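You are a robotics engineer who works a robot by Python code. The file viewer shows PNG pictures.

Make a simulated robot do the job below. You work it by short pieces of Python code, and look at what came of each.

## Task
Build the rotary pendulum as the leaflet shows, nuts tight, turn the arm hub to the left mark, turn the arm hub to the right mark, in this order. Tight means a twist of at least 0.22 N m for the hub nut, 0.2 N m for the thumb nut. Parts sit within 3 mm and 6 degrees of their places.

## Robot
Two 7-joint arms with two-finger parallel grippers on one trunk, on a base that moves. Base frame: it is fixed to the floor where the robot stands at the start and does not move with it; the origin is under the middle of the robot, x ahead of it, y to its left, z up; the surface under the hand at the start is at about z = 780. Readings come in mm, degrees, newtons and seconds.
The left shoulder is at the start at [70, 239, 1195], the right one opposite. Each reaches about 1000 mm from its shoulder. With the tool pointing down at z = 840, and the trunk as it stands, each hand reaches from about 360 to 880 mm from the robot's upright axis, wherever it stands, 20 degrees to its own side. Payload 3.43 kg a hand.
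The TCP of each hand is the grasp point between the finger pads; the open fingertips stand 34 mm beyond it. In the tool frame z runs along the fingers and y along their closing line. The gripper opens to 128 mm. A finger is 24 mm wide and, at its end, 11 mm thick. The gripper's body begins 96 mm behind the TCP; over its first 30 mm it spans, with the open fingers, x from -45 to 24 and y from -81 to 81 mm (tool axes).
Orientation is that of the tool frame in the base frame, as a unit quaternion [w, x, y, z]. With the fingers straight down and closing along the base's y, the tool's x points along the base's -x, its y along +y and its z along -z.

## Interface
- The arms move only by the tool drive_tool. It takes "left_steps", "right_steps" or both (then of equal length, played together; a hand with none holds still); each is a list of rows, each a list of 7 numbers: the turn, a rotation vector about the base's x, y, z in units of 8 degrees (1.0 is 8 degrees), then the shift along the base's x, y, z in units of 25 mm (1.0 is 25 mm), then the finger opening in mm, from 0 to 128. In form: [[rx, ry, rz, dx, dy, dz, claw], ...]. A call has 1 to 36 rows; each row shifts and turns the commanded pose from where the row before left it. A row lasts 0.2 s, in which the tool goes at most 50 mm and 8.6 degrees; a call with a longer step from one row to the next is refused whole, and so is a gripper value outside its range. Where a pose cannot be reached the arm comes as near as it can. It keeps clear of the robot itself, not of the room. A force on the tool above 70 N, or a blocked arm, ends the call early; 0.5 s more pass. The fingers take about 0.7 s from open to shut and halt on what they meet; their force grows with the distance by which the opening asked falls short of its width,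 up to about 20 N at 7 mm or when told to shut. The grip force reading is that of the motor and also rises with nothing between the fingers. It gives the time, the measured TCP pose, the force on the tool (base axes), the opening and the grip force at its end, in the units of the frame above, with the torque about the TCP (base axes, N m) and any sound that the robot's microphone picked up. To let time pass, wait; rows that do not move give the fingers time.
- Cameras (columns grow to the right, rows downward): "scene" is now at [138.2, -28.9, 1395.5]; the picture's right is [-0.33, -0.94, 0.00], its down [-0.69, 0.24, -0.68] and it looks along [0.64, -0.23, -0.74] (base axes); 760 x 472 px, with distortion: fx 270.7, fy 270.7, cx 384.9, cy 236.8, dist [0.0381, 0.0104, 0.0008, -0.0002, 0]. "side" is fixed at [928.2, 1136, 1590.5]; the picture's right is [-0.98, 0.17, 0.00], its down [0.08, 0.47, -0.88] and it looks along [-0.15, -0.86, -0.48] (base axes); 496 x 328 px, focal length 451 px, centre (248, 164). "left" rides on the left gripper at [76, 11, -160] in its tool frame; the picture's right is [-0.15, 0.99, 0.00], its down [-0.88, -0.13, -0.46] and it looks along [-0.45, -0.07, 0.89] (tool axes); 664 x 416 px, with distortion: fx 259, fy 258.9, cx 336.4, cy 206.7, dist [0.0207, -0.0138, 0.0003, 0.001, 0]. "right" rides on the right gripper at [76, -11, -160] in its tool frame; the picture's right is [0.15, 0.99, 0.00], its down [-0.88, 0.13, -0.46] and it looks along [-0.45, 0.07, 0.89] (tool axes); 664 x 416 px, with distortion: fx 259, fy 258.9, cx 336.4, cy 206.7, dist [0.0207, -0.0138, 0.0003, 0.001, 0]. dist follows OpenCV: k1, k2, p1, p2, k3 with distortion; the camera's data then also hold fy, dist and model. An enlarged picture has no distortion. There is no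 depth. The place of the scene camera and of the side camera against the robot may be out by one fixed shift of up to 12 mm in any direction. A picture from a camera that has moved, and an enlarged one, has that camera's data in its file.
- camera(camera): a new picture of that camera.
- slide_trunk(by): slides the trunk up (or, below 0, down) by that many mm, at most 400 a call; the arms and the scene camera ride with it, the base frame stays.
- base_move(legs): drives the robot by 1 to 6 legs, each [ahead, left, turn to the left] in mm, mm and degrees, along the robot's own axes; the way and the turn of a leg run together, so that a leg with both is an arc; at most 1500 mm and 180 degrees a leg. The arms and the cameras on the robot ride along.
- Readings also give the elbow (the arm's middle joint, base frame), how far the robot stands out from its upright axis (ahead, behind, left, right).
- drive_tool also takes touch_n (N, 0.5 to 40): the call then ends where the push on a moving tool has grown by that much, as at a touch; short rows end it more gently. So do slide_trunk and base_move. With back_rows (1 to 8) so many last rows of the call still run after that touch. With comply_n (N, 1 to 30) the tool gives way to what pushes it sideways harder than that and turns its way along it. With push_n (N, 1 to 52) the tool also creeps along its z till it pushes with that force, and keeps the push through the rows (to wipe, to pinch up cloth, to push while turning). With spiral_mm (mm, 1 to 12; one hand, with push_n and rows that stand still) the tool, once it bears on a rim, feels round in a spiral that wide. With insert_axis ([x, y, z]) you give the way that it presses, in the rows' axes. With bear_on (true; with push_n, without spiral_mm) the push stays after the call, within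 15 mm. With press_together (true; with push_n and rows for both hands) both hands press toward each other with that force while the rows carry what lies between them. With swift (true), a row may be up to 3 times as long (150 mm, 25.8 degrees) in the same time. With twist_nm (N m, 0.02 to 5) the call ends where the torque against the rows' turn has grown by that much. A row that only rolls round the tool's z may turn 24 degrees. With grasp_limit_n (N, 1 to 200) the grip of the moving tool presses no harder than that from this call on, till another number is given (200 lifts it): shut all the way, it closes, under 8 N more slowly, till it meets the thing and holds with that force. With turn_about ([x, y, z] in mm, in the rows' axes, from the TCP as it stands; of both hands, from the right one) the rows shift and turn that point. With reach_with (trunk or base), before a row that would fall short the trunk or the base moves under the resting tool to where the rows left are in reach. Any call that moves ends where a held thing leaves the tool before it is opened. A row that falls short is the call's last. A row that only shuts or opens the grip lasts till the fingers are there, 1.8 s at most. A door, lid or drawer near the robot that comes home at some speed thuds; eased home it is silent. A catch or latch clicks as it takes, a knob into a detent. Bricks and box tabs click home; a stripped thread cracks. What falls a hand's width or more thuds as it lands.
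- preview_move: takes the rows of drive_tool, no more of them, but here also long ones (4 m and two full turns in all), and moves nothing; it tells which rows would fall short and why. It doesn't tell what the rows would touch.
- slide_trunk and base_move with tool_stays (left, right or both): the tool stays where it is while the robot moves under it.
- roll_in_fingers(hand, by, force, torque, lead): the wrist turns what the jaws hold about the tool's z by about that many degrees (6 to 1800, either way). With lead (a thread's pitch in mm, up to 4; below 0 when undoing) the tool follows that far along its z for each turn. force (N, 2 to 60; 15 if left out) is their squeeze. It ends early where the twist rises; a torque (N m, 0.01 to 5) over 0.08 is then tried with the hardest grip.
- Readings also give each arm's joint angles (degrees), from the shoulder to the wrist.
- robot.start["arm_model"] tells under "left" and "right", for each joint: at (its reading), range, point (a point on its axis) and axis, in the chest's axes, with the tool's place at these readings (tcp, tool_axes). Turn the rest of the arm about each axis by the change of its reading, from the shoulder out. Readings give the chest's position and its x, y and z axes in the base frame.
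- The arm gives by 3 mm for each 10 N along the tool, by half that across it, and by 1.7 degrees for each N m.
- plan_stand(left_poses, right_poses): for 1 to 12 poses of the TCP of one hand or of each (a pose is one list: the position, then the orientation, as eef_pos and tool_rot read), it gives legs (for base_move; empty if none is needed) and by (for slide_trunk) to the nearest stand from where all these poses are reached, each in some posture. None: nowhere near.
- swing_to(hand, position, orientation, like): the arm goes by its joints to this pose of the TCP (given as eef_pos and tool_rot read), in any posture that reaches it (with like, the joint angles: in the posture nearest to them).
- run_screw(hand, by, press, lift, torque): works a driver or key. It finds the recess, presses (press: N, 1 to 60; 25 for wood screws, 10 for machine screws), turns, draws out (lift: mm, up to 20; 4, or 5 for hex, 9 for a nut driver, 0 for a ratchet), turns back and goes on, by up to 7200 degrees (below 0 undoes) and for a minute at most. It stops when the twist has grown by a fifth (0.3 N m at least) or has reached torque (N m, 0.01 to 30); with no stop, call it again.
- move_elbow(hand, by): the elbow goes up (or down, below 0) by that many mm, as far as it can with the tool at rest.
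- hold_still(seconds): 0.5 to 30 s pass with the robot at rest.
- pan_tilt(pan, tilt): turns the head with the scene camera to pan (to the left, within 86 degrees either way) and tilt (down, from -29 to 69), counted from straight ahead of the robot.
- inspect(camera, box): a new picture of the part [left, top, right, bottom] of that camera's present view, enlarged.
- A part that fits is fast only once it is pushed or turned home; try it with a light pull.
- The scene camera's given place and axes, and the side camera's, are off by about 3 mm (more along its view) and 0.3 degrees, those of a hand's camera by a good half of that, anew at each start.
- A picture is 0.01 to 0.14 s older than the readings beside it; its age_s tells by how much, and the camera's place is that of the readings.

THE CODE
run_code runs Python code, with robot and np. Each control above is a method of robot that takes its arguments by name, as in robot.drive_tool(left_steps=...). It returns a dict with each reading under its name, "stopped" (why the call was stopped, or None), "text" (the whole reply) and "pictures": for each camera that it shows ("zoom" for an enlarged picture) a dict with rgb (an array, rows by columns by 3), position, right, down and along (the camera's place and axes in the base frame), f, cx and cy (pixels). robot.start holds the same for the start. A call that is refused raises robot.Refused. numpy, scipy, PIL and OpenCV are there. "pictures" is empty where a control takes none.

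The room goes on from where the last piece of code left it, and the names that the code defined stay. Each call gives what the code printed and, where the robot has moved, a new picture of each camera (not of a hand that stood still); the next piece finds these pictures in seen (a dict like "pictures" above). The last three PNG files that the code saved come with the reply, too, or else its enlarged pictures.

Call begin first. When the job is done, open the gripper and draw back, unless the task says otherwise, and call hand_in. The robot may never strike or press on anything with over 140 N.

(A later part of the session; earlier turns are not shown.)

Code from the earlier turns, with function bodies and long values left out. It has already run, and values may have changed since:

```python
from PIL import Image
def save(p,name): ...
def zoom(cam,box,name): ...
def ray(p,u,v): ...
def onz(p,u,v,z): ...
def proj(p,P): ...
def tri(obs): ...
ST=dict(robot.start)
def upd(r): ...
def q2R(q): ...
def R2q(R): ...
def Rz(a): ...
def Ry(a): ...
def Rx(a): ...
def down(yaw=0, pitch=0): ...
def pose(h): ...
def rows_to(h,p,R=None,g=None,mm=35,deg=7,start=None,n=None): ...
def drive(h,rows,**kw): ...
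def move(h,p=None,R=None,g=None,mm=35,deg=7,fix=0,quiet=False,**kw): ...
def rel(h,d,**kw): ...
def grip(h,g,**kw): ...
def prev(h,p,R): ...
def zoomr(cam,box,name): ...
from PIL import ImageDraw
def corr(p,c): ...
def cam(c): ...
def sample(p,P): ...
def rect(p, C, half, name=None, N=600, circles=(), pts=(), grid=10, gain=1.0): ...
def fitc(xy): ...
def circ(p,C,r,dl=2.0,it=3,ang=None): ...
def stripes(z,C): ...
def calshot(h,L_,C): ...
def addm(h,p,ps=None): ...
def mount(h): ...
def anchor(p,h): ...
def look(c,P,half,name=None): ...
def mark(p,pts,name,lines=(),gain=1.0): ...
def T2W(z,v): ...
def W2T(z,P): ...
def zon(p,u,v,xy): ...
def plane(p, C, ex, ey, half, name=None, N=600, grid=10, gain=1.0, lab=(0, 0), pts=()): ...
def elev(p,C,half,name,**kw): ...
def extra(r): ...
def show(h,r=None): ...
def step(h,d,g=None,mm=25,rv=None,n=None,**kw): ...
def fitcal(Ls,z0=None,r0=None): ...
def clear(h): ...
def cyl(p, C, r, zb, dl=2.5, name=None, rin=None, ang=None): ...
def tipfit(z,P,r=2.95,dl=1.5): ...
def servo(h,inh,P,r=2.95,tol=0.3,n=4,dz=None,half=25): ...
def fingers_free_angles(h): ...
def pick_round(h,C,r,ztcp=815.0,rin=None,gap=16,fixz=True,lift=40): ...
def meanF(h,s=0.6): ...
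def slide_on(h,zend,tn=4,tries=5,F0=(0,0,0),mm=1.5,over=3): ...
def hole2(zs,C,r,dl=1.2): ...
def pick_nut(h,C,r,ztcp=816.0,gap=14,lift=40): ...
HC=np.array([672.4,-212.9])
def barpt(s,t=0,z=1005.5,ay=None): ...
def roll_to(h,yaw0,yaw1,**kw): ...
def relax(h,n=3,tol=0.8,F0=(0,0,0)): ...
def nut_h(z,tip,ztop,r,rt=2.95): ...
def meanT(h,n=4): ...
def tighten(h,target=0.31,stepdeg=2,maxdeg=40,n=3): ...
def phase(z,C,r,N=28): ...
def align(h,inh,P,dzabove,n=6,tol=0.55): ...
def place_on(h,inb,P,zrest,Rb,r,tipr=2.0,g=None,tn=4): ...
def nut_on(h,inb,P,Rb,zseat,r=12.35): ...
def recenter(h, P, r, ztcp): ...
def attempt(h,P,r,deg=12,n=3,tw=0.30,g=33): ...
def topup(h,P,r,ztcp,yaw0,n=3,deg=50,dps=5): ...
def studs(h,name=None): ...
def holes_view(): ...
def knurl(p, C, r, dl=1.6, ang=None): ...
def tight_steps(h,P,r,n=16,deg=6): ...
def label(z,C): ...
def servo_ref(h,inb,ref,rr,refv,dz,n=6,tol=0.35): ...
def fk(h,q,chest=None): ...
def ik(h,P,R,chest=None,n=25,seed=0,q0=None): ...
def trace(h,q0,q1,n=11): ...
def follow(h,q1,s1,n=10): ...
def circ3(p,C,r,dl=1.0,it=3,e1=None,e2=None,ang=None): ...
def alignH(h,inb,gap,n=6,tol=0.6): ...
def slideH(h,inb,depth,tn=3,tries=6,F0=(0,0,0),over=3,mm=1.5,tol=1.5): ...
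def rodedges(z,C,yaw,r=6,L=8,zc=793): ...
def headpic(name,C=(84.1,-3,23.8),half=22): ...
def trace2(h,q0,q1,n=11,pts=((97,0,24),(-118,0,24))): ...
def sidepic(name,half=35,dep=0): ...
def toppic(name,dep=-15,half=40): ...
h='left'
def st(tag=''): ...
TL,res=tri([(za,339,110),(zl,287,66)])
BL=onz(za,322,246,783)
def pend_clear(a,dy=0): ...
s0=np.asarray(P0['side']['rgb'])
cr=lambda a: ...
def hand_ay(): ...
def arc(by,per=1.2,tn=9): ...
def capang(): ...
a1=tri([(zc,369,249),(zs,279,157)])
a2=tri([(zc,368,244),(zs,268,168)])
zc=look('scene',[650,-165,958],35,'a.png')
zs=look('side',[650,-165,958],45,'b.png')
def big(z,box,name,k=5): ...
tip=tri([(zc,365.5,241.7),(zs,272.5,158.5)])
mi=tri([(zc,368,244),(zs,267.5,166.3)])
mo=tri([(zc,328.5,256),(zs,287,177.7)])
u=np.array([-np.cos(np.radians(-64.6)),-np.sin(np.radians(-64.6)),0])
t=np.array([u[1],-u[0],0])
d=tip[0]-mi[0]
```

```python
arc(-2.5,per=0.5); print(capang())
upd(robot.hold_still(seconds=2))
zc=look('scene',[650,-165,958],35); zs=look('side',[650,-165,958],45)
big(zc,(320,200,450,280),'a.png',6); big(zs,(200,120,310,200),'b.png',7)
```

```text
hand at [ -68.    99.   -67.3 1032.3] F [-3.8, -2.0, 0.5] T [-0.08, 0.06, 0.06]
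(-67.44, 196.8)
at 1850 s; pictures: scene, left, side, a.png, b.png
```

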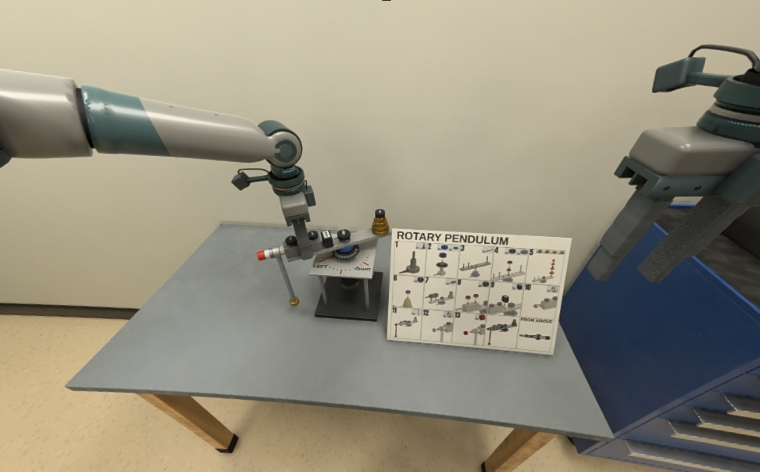

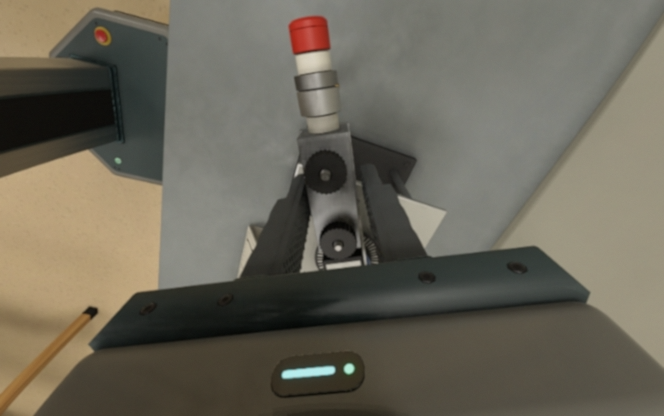

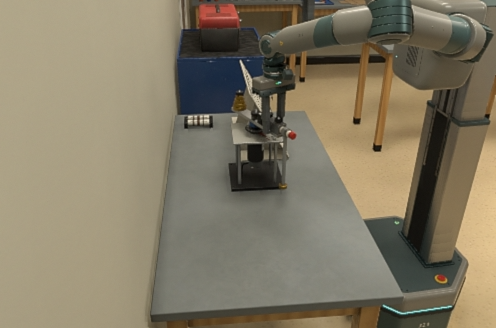

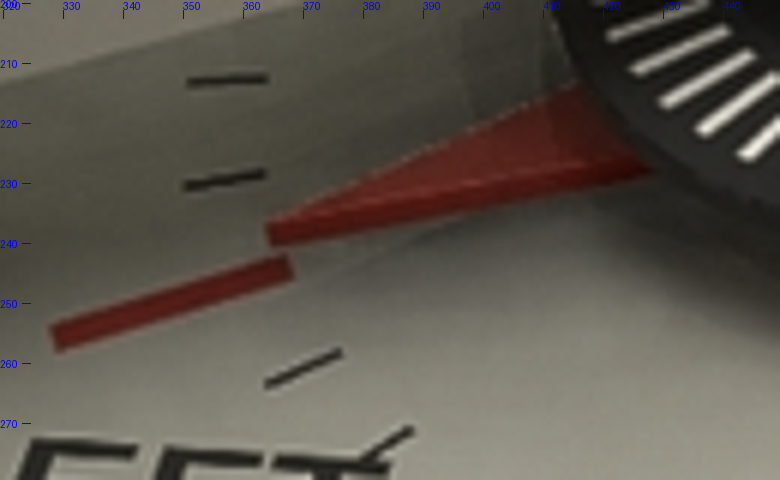

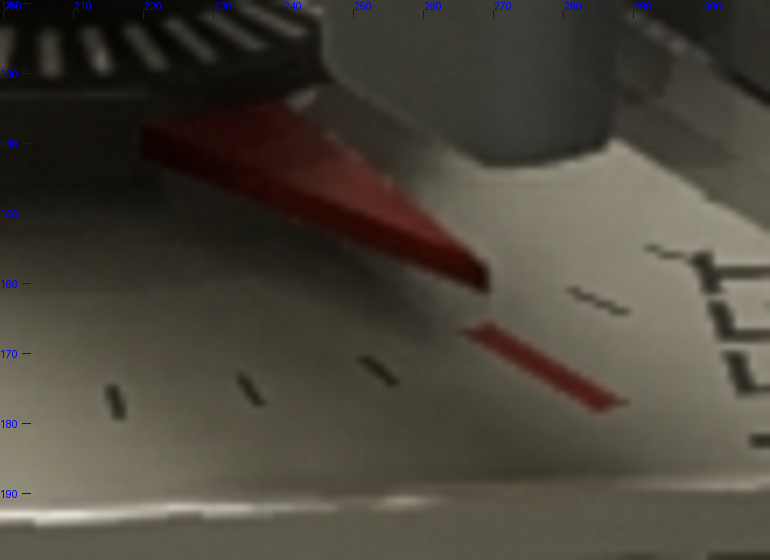

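```python
tip=tri([(zc,364,238.5),(zs,269,159.3)]); d=tip[0]-mi[0]; print('deg off',np.degrees((d@t)/60),'up',d[2])
arc(1.2,per=0.6); grip(h,50)
step(h,[0,0,30],mm=5,touch_n=3); print(capang())
step(h,[0,0,90],mm=15); show(h)
upd(robot.hold_still(seconds=2))
zc=look('scene',[650,-165,958],35); zs=look('side',[650,-165,958],45)
save(zc,'a.png'); big(zs,(200,120,310,200),'b.png',7)
```

```text
deg off -0.23927758756848083 up 4.452824135054698
hand at [ -67.8   99.3  -66.5 1032.5] F [-1.1, -0.9, -0.1] T [0.0, 0.05, 0.01]
left p [ 635.1 -119.5 1032.8] z [-0.007, -0.0, -1.0] yaw -66.3 F [0.7, 0.7, 0.1] T [-0.03, 0.0, 0.0] w 49.6 gf 0.1
(-67.2, 195.9)
left p [ 635.5 -120.9 1152.5] z [-0.007, -0.0, -1.0] yaw -66.3 F [-0.3, 0.3, 0.0] T [-0.03, 0.0, 0.0] w 49.6 gf 0.0
at 1857 s; pictures: scene, left, side, a.png, b.png
```

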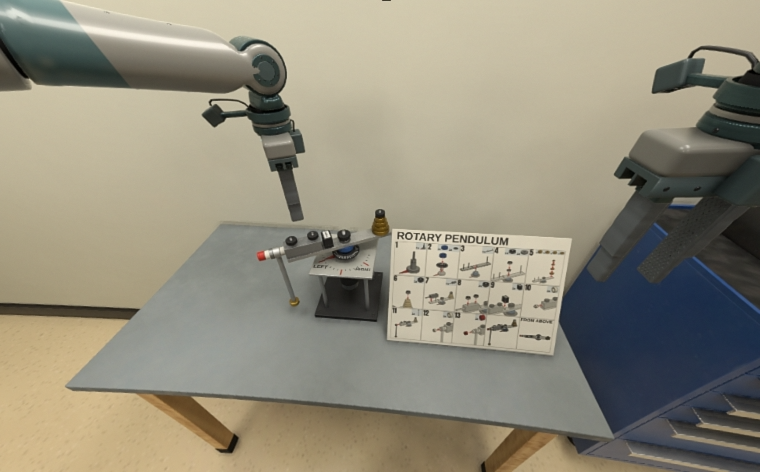

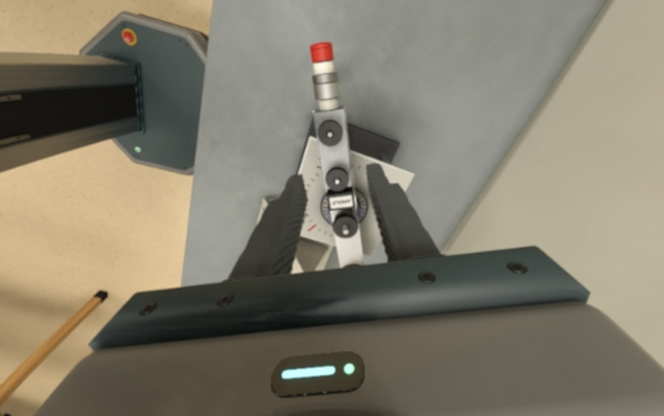

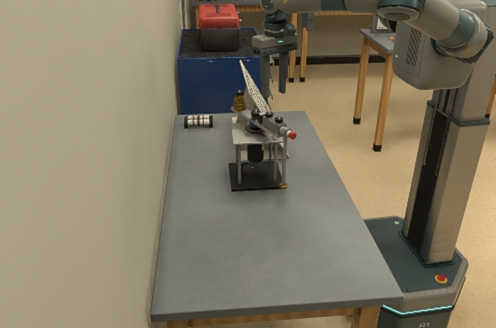

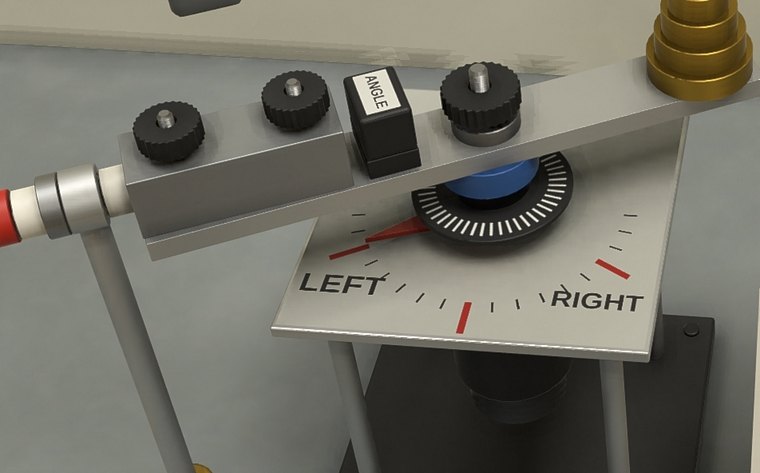

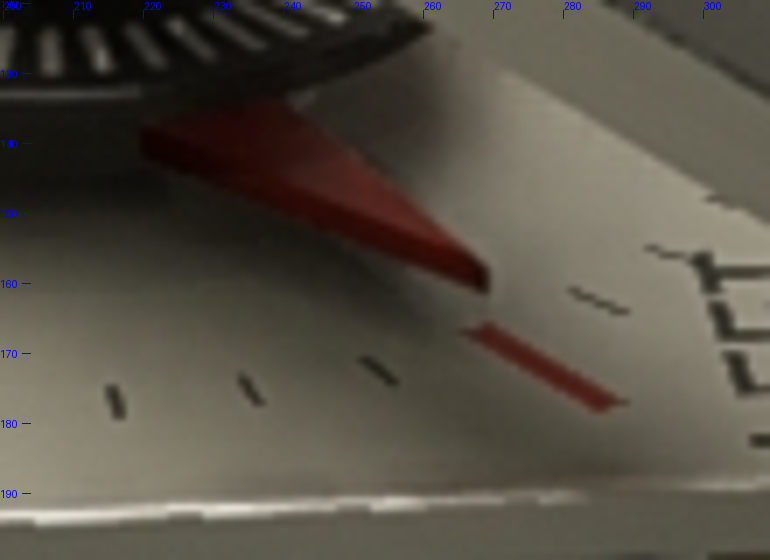

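```python
move(h,[560,-230,1160],None,mm=25)
roll_to(h,293.7,176); show(h); print(ST['left_joint angles'])
Rp=down(175.8,-45); zt=Rp.apply([0,0,1]); print(zt)
el=np.array([-np.sin(np.radians(4.2)),-np.cos(np.radians(4.2)),0])   # along the leaflet, to the right
Ept=BL+(TL-BL)*(570-BL[0])/(TL[0]-BL[0]); print(Ept)
Pp=Ept-zt*19-el*21
p,R=pose(h); A=Pp-zt*110+[0,0,40]
rows=rows_to(h,A,Rp,mm=60,deg=10)+rows_to(h,Pp,Rp,mm=60,start=(A,Rp))+rows_to(h,Pp+el*45,Rp,mm=60,start=(Pp,Rp))
print(A,Pp,robot.preview_move(left_steps=rows)['text'])
```

```text
left p [ 557.9 -230.4 1159.2] z [-0.004, 0.005, -1.0] yaw -66.3 F [1.0, -0.9, 0.3] T [-0.01, 0.01, -0.03] w 49.6 gf 0.2
left p [ 559.4 -230.6 1159.7] z [-0.002, 0.006, -1.0] yaw 176.1 F [-0.4, 0.2, -0.5] T [-0.04, -0.03, 0.0] w 49.6 gf 0.1
[111.4, 26.5, -98.9, 100.9, 108.7, -87.6, -111.6]
[ 0.71 -0.05 -0.71]
[ 570.   -327.92  870.21]
[ 480.57 -300.3  1001.43] [ 558.14 -305.99  883.64] every row is in reach
at 1861 s; pictures: scene, left, side
```

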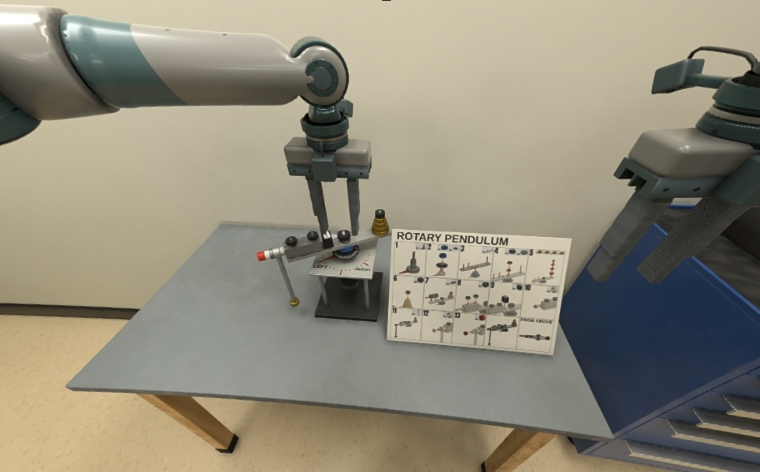

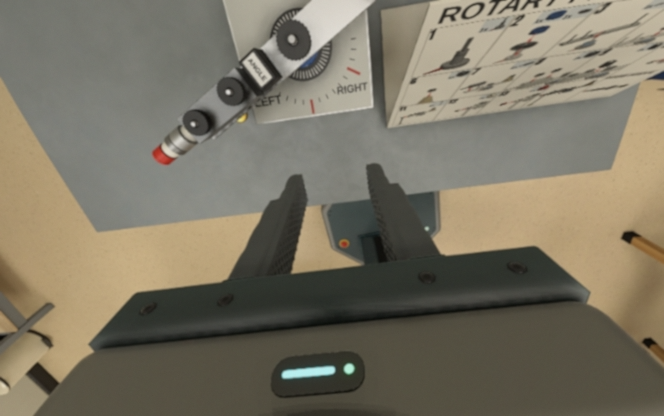

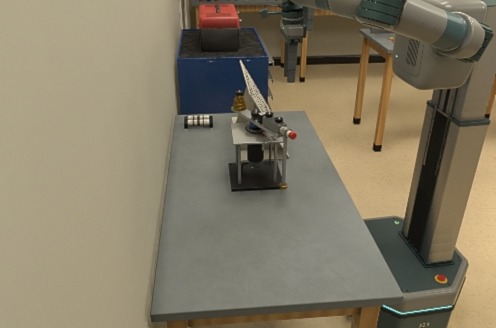

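```python
move(h,A,Rp,g=0,mm=20,deg=5); print(ST['left_joint angles'],ST['left_elbow'])
move(h,Pp-zt*45,Rp,mm=10,touch_n=3)
z=look(h,Ept,70); mark(z,[Ept],'a.png')
move(h,Pp,Rp,mm=4,touch_n=3)
z=look(h,Ept,70); mark(z,[Ept],'b.png')
zc0=cam('scene'); zs0=cam('side')
zz=look('scene',Ept,90,'c.png')
```

```text
left p [ 480.5 -299.7 1000.5] z [0.707, -0.055, -0.705] yaw 175.8 F [0.3, 0.7, 0.7] T [0.02, -0.04, 0.02] w 0.0 gf 14.1
[98.3, 11.5, -117.4, 138.8, 39.0, -95.2, -49.9] [477.6, -27.4, 1304.3]
left p [ 525.3 -305.6  917.5] z [0.707, -0.056, -0.705] yaw 175.7 F [0.5, 0.0, 0.2] T [0.0, 0.03, 0.01] w 0.0 gf 14.2
left p [ 558.5 -305.6  884. ] z [0.705, -0.045, -0.708] yaw 175.9 F [0.3, -0.5, -0.6] T [0.0, 0.04, 0.0] w 0.0 gf 14.3
at 1871 s; pictures: scene, left, side, a.png, b.png, c.png
```

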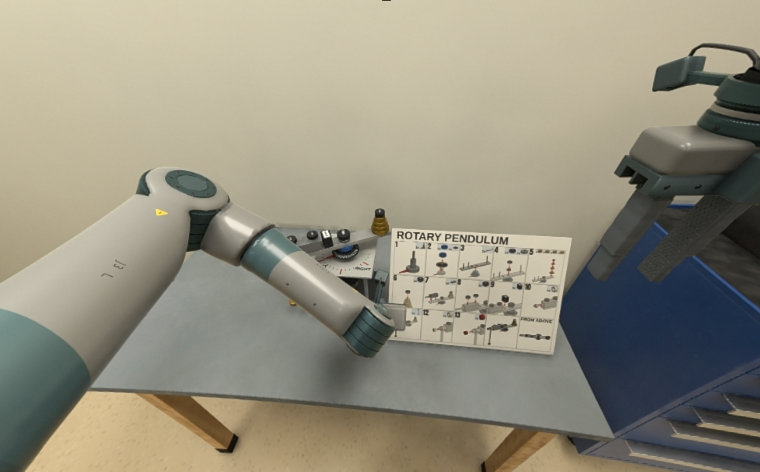

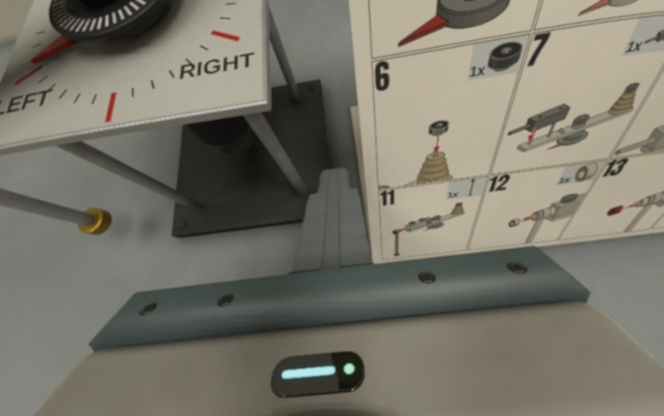

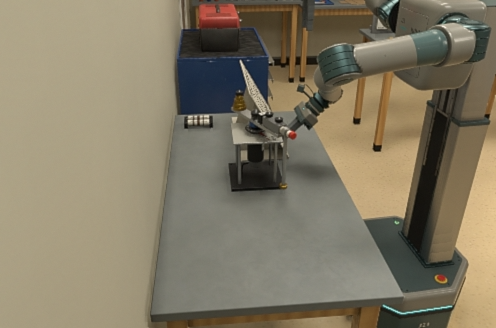

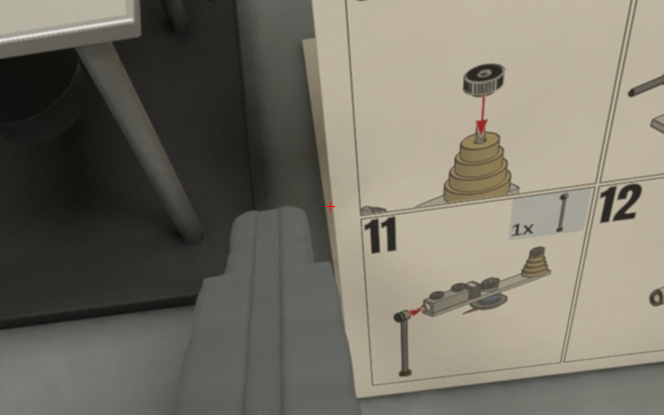

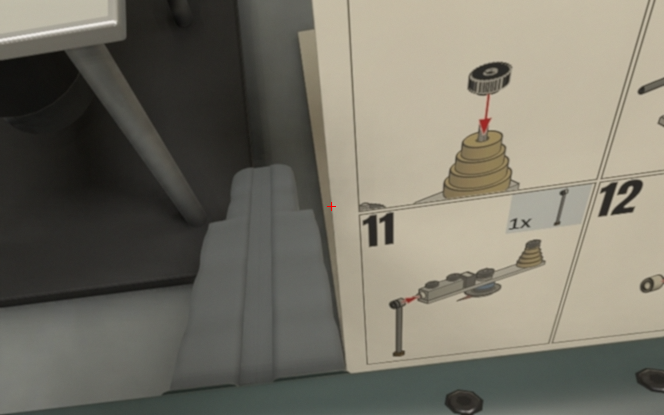

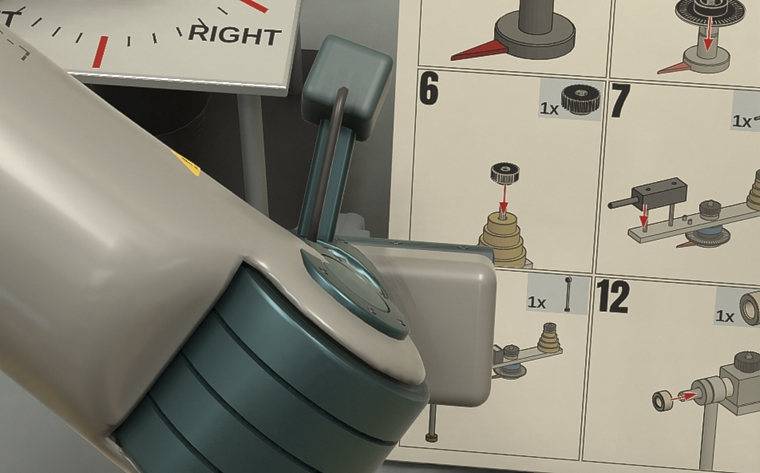

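```python
F0=meanF(h); Pstart=pose(h)[0]
r=step(h,el*18,mm=1.0,touch_n=4); print('moved',(pose(h)[0]-Pstart)@el,'F',meanF(h)-F0)
z=look(h,Ept,70); mark(z,[Ept],'a.png')
zz=look('scene',[580,-740,900],200); mark(zz,[],'b.png')
s1=np.asarray(cam('side')['rgb']); Image.fromarray(np.hstack([cr(s0),cr(s1)])).save('c.png')
```

```text
moved 15.147334442642435 F [0.49 0.15 0.82]
at 1876 s; pictures: scene, left, side, a.png, b.png, c.png
```

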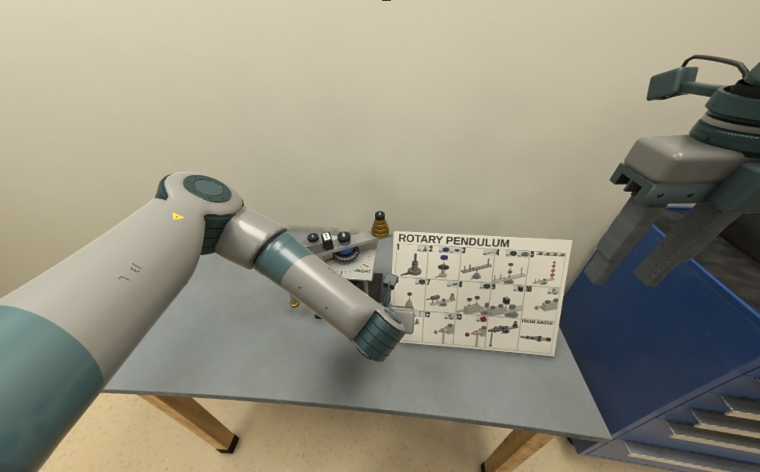

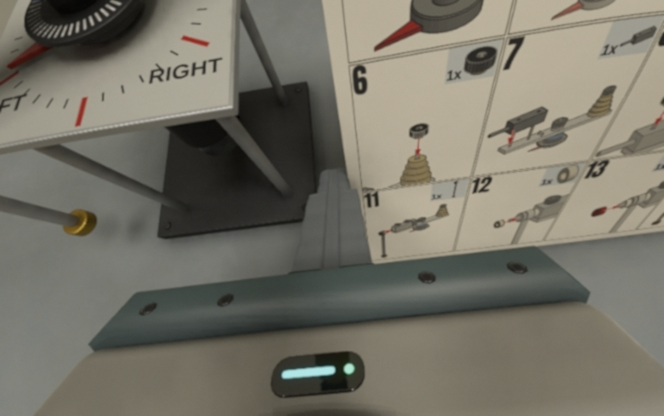

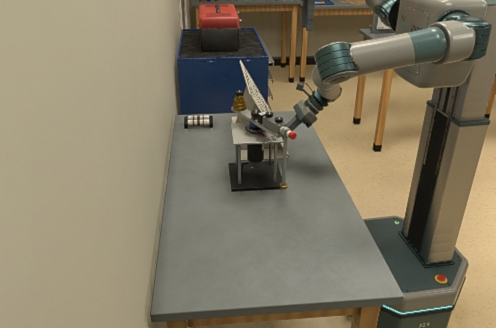

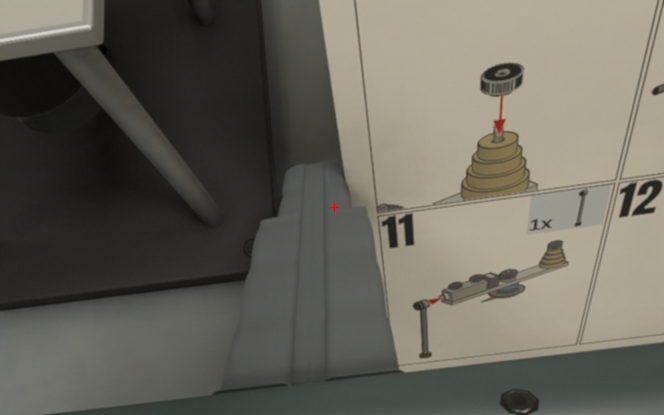

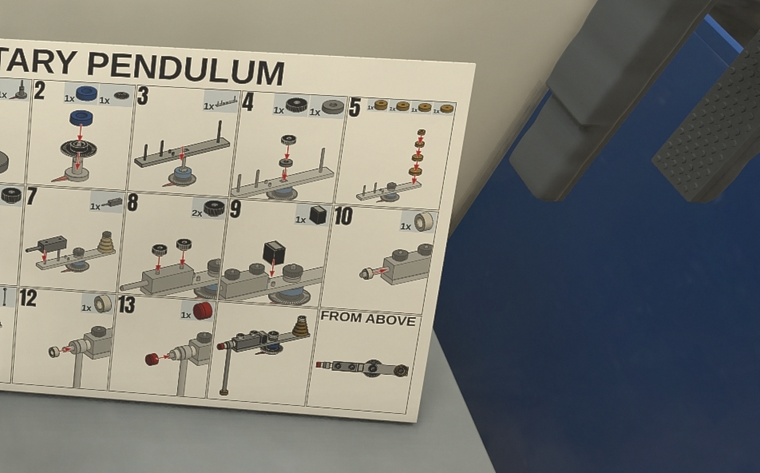

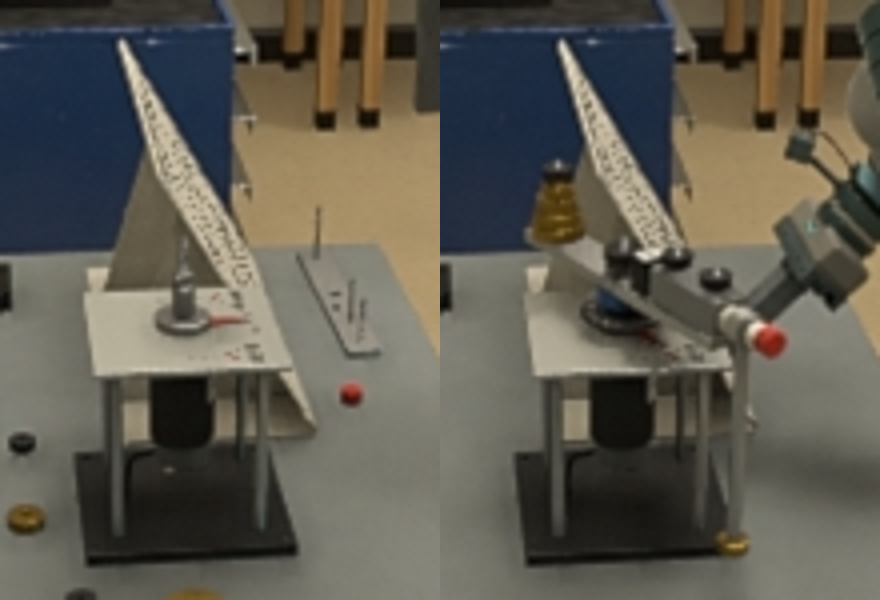

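```python
r=step(h,el*13,mm=1.0,touch_n=4); print('moved',(pose(h)[0]-Pstart)@el,'F',meanF(h)-F0)
zz=look('scene',[580,-740,900],200,'a.png')
if not r['stopped']:
    rem=41.0-(pose(h)[0]-Pstart)@el
    r=step(h,el*rem,mm=1.0,touch_n=4); print('moved',(pose(h)[0]-Pstart)@el,'F',meanF(h)-F0)
step(h,-el*12,mm=3)
z=look(h,Ept+el*20,70); mark(z,[Ept+el*k for k in (0,10,20,30,40)],'b.png')
zr=look('right',[480,-780,780],110); rect(zr,[480,-780,780],110,'c.png',grid=20)
```

```text
moved 28.8279924482993 F [0.06 0.72 0.08]
moved 39.81870339370636 F [0.32 0.25 1.3 ]
at 1885 s; pictures: scene, left, side, a.png, b.png, c.png
```

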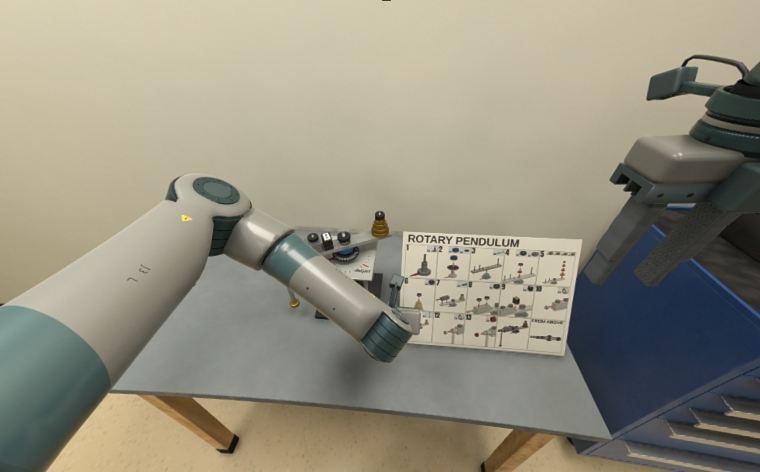

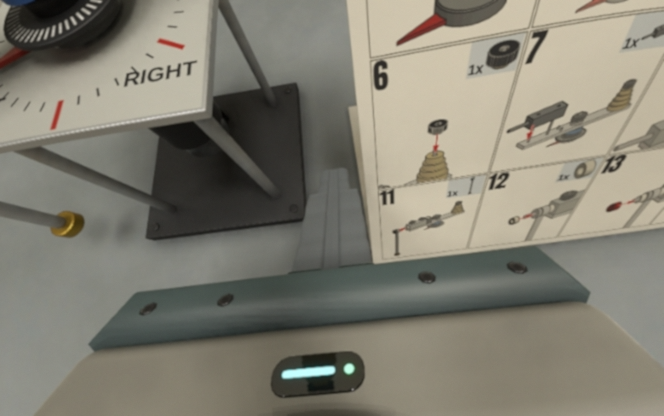

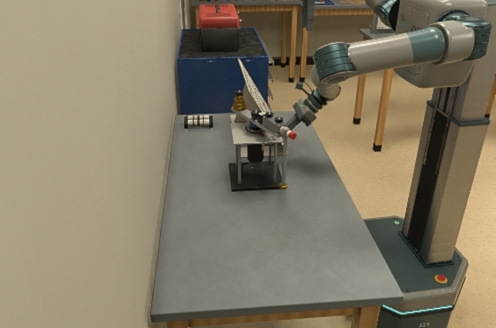

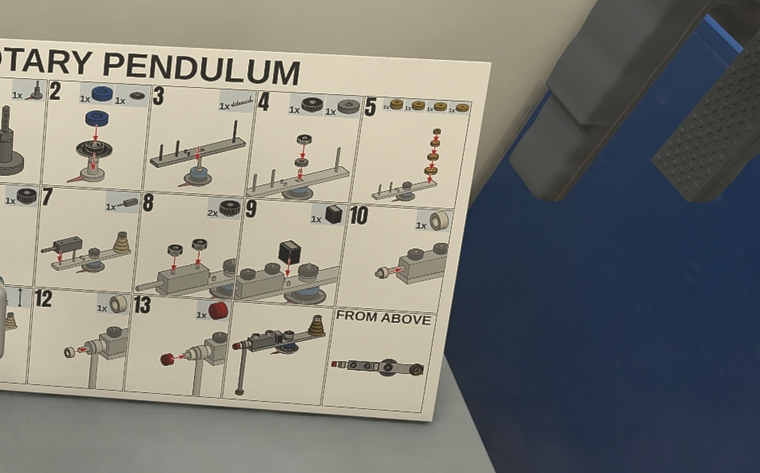

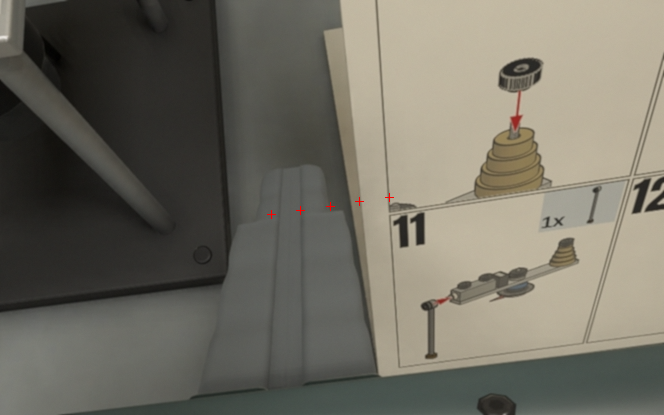

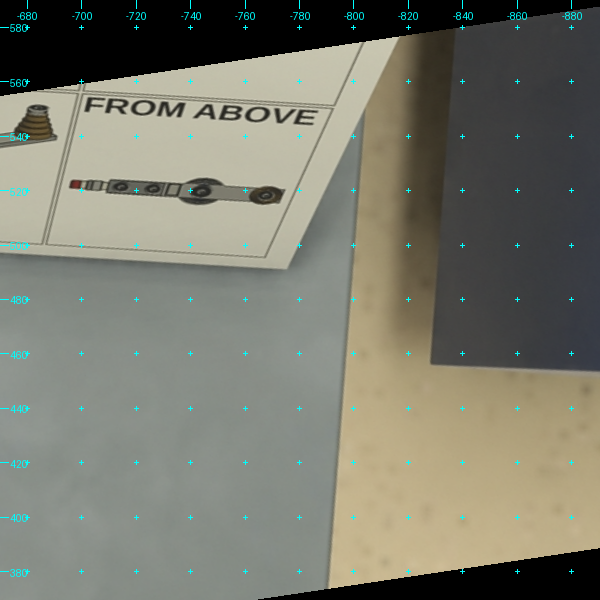

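```python
step(h,-zt*110+[0,0,30],mm=12)
move(h,[560,-230,1160],down(180),g=48,mm=20,deg=5); print(ST['left_joint angles'])
roll_to(h,180,293.4)
AY=-66.6
move(h,barpt(99,0,1150),down(360+AY),mm=20)
move(h,barpt(99,0,1095),down(360+AY),mm=12); print(capang())
zb=look(h,barpt(90,0,1020),80); mark(zb,[barpt(s,t) for s in (145,99,60) for t in (-18,18)],'a.png')
zs=look('side',[650,-165,958],45); big(zs,(200,120,310,200),'b.png',7)
```

```text
left p [ 560.3 -228.1 1159.6] z [-0.006, -0.002, -1.0] yaw 179.9 F [-0.4, 0.6, 0.1] T [-0.04, 0.0, 0.0] w 47.9 gf 0.1
[110.6, 26.9, -98.1, 100.6, 108.5, -88.0, -108.1]
left p [ 631.7 -119.2 1148.9] z [0.001, -0.003, -1.0] yaw -66.8 F [-0.7, -0.2, 0.0] T [0.0, -0.03, 0.01] w 47.9 gf 0.1
left p [ 633.8 -123.8 1095.3] z [-0.004, 0.001, -1.0] yaw -66.3 F [-0.6, 0.0, 1.0] T [-0.01, 0.01, 0.0] w 47.9 gf 0.0
(-67.08, 196.8)
at 1896 s; pictures: scene, left, side, a.png, b.png
```

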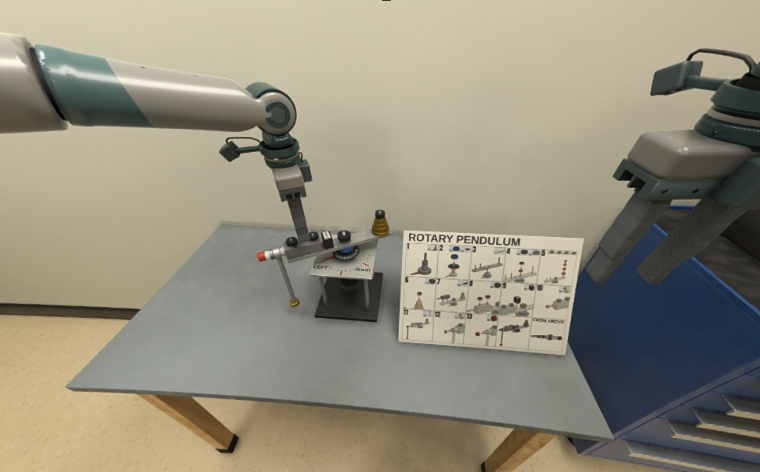

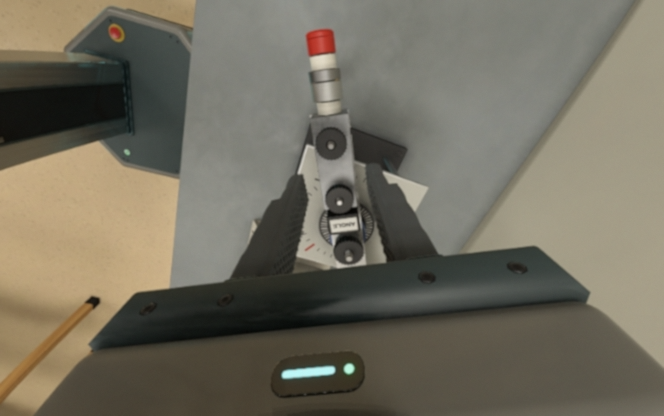

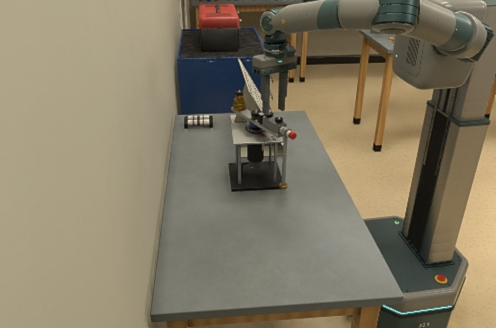

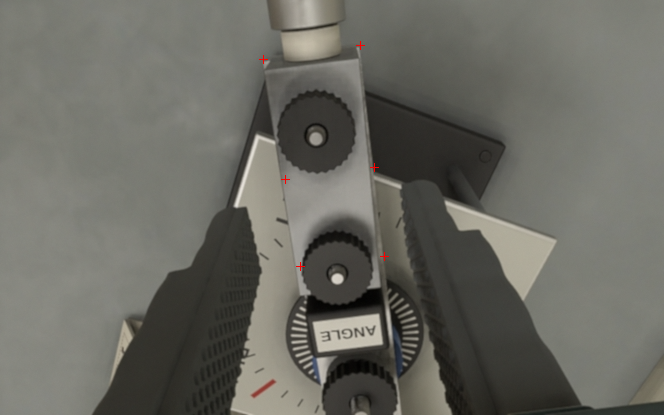

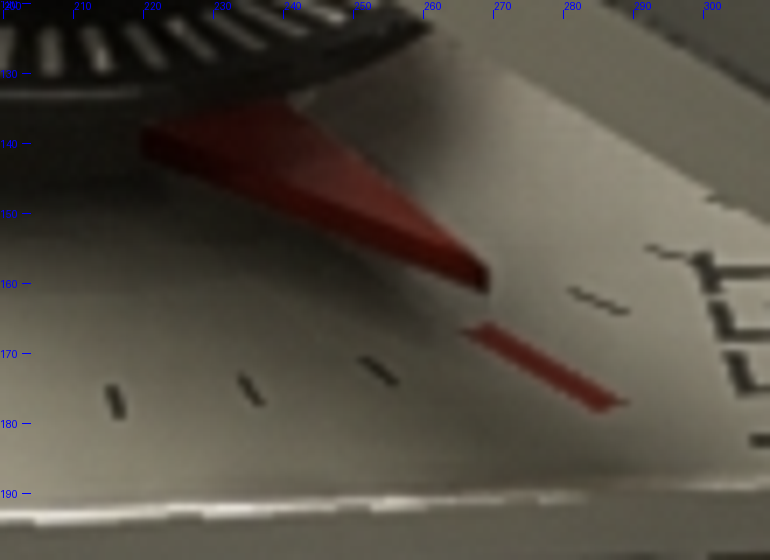

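```python
move(h,barpt(99,0,1062),down(360+AY),mm=8,touch_n=3)
move(h,barpt(99,0,1033),down(360+AY),mm=4,touch_n=3)
grip(h,39); print(hand_ay())
r=arc(30,per=1.0); print(capang())
if not r['stopped']:
    r=arc(35,per=1.1); print(capang())
zc=look('scene',[630,-215,958],70,'a.png')
if not r['stopped']:
    r=arc(35,per=1.1); print(capang())
zc=look('scene',[590,-300,900],130,'b.png')
```

```text
left p [ 633.7 -121.3 1062.9] z [0.004, -0.001, -1.0] yaw -66.3 F [-0.1, 0.1, 0.4] T [0.02, 0.01, 0.01] w 47.9 gf 0.2
left p [ 633.7 -121.3 1033.4] z [0.003, 0.001, -1.0] yaw -66.8 F [1.3, 0.6, -0.1] T [-0.03, -0.01, -0.02] w 47.9 gf 0.1
left p [ 632.4 -123.  1033.2] z [0.003, 0.001, -1.0] yaw -66.8 F [0.0, 0.0, 0.0] T [0.0, -0.02, 0.0] w 39.0 gf 0.0
(np.float64(-66.01386195875817), np.float64(98.39720524486455), np.float64(-66.84001736169463), np.float64(1033.2))
hand at [ -37.2   98.   -36.6 1033.5] F [2.4, 2.7, -2.7] T [0.02, -0.07, -0.04]
(-39.07, 196.9)
hand at [  -2.4   98.8   -2.1 1031.8] F [-0.9, 4.7, 0.2] T [0.14, -0.01, -0.04]
(-4.23, 196.7)
hand at [  31.   100.3   33.  1031.6] F [-2.0, 4.5, 0.6] T [0.12, 0.03, -0.08]
(29.95, 197.1)
at 1921 s; pictures: scene, left, side, a.png, b.png
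```

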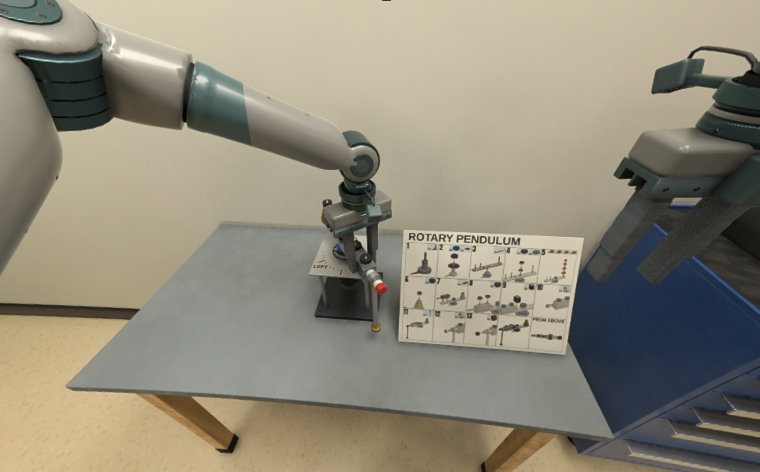

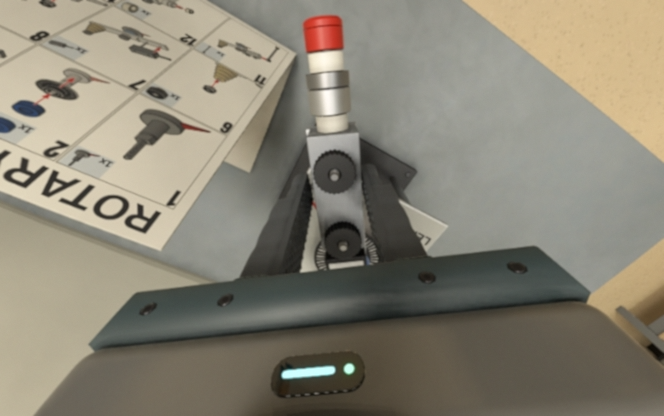

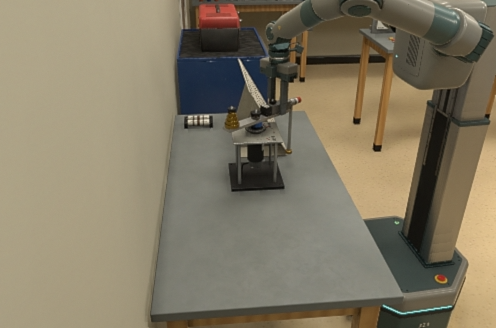

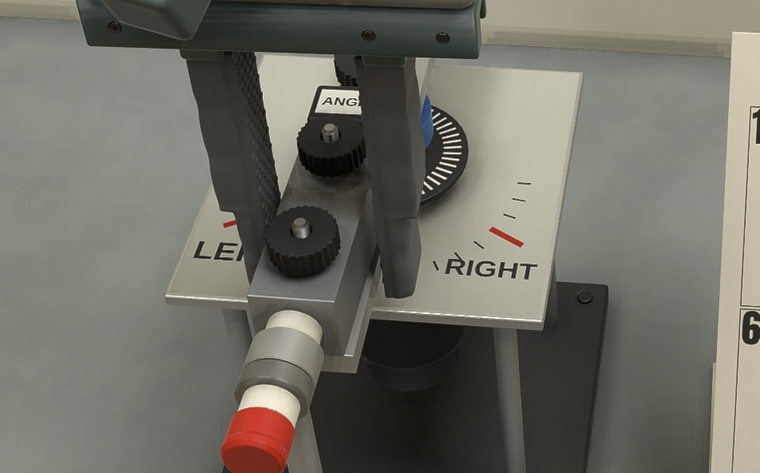

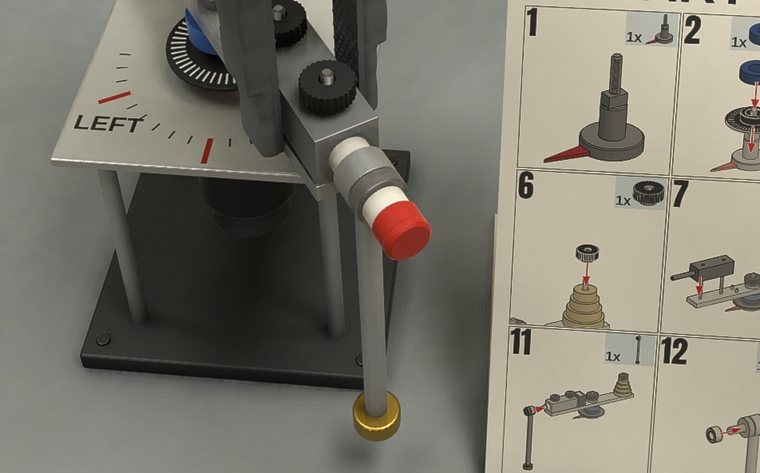

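```python
step(h,[0,0,0],rv=[0,0,-2.0])
r=arc(21,per=0.7); print(capang())
upd(robot.hold_still(seconds=2))
zc=look('scene',[640,-255,958],35,'a.png'); zs=look('side',[640,-255,958],45,'b.png')
zq=look('scene',[575,-345,850],70,'c.png')
```

```text
hand at [  52.9  100.8   52.1 1033.4] F [-2.7, 2.3, 0.0] T [0.07, 0.11, -0.1]
(51.49, 196.9)
at 1930 s; pictures: scene, left, side, a.png, b.png, c.png
```

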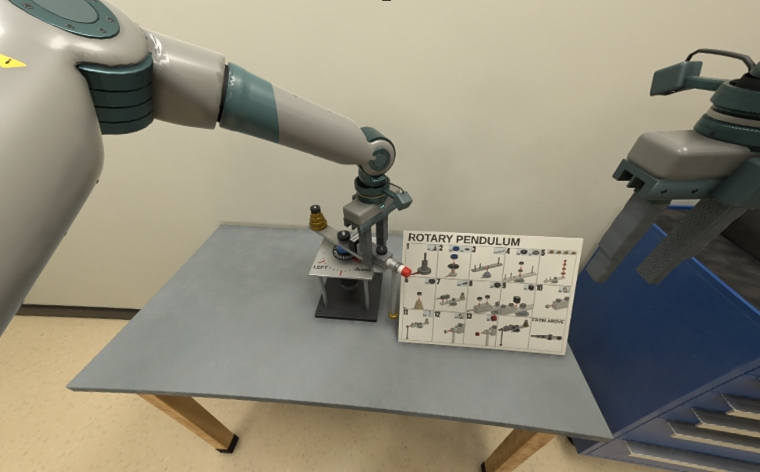

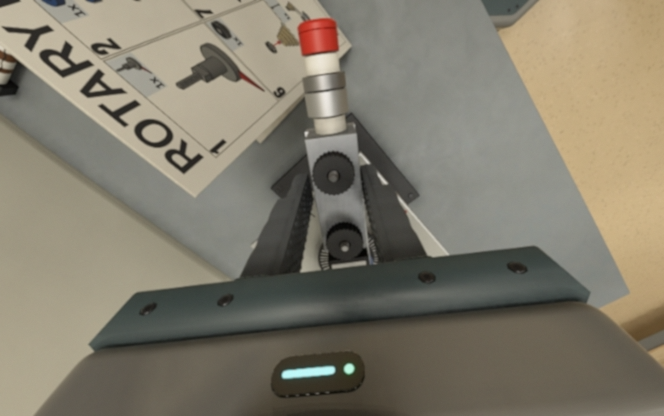

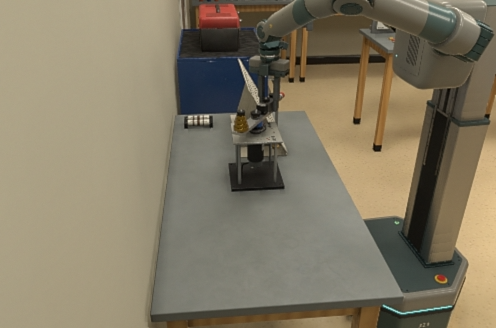

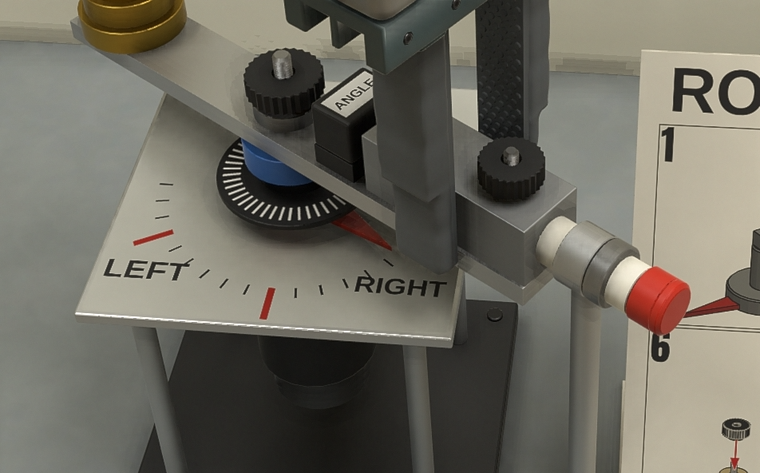

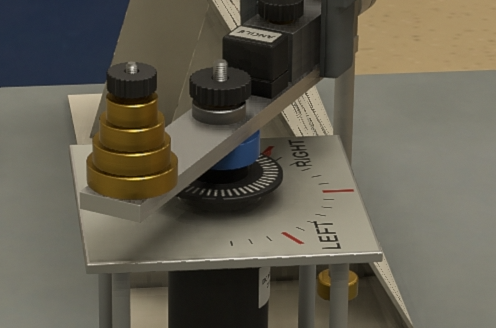

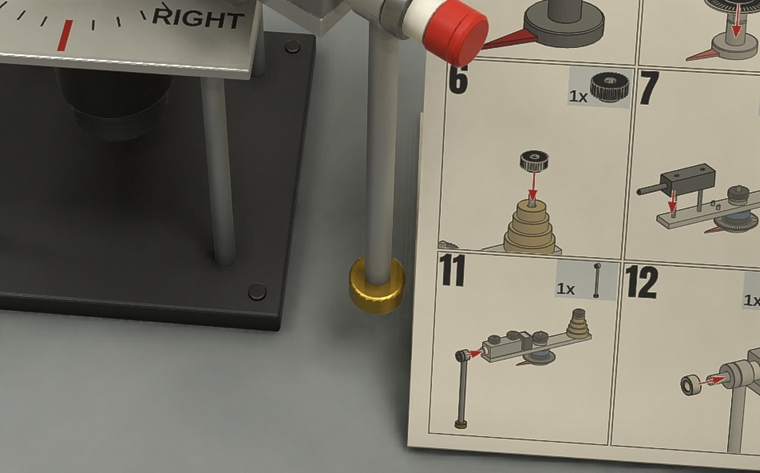

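```python
big(zc,(320,200,450,300),'a.png',6)
mL=onz(zc,172,233,955.3); m0=onz(zc,268.5,289,955.3); tp=onz(zc,391.5,248.5,959.7)
def dial(a,r): return np.r_[HC-r*np.array([np.cos(np.radians(a)),np.sin(np.radians(a))])]
print(mL[:2]-dial(-64.6,58.5),m0[:2]-dial(-4.6,58.5))
off=((mL[:2]-dial(-64.6,58.5))+(m0[:2]-dial(-4.6,58.5)))/2
d=HC-(tp[:2]-off); print('pointer',np.degrees(np.arctan2(d[1],d[0])),np.linalg.norm(d))
big(zs,(240,125,320,185),'b.png',9)
```

```text
[-1.58 -0.53] [-2.44 -0.  ]
pointer 50.74094850908585 61.15202677326082
at 1930 s; pictures: a.png, b.png
```

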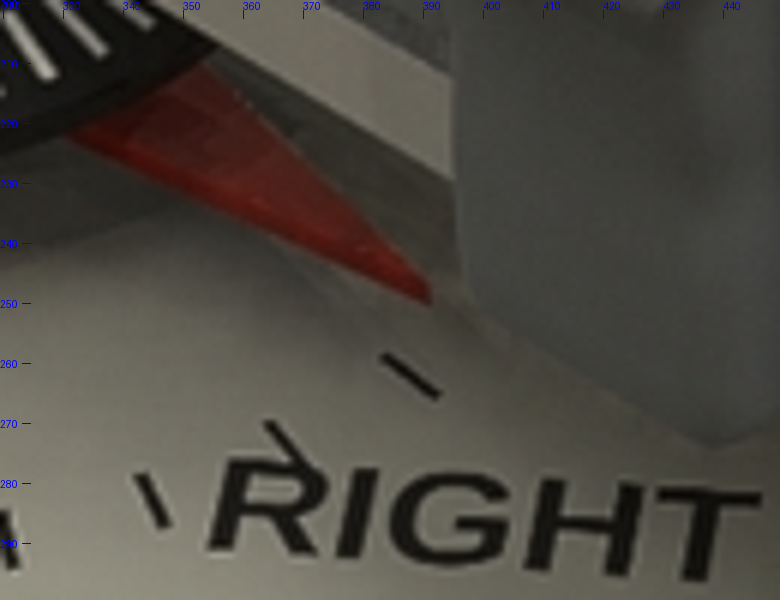

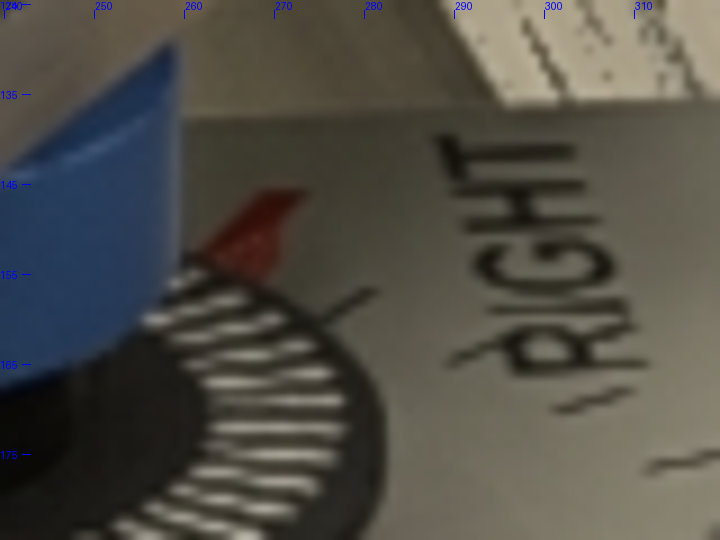

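```python
r=arc(4.2,per=0.35); print(capang())
upd(robot.hold_still(seconds=1))
arc(-1.2,per=0.6); grip(h,50)
step(h,[0,0,30],mm=5,touch_n=3); print(capang())
step(h,[0,0,90],mm=15); show(h)
upd(robot.hold_still(seconds=2))
zc=look('scene',[640,-255,958],35,'a.png'); zs=look('side',[640,-255,958],45)
big(zc,(340,200,470,300),'b.png',6)
zq=look('scene',[575,-345,850],70,'c.png')
```

```text
hand at [  57.2  100.9   56.1 1032.6] F [-4.5, 1.5, -1.6] T [0.01, 0.07, -0.04]
(55.64, 196.9)
hand at [  57.   101.    55.2 1032.6] F [-1.7, 1.5, -0.5] T [0.0, 0.08, 0.05]
left p [ 618.3 -297.5 1032.1] z [-0.003, 0.001, -1.0] yaw 55.3 F [-0.6, -1.5, -0.5] T [0.01, 0.01, -0.02] w 49.7 gf 0.0
(55.36, 197.2)
left p [ 616.5 -297.4 1153. ] z [-0.003, 0.001, -1.0] yaw 55.3 F [0.4, -0.4, 0.2] T [0.0, 0.0, 0.01] w 49.7 gf 0.0
at 1941 s; pictures: scene, left, side, a.png, b.png, c.png
```

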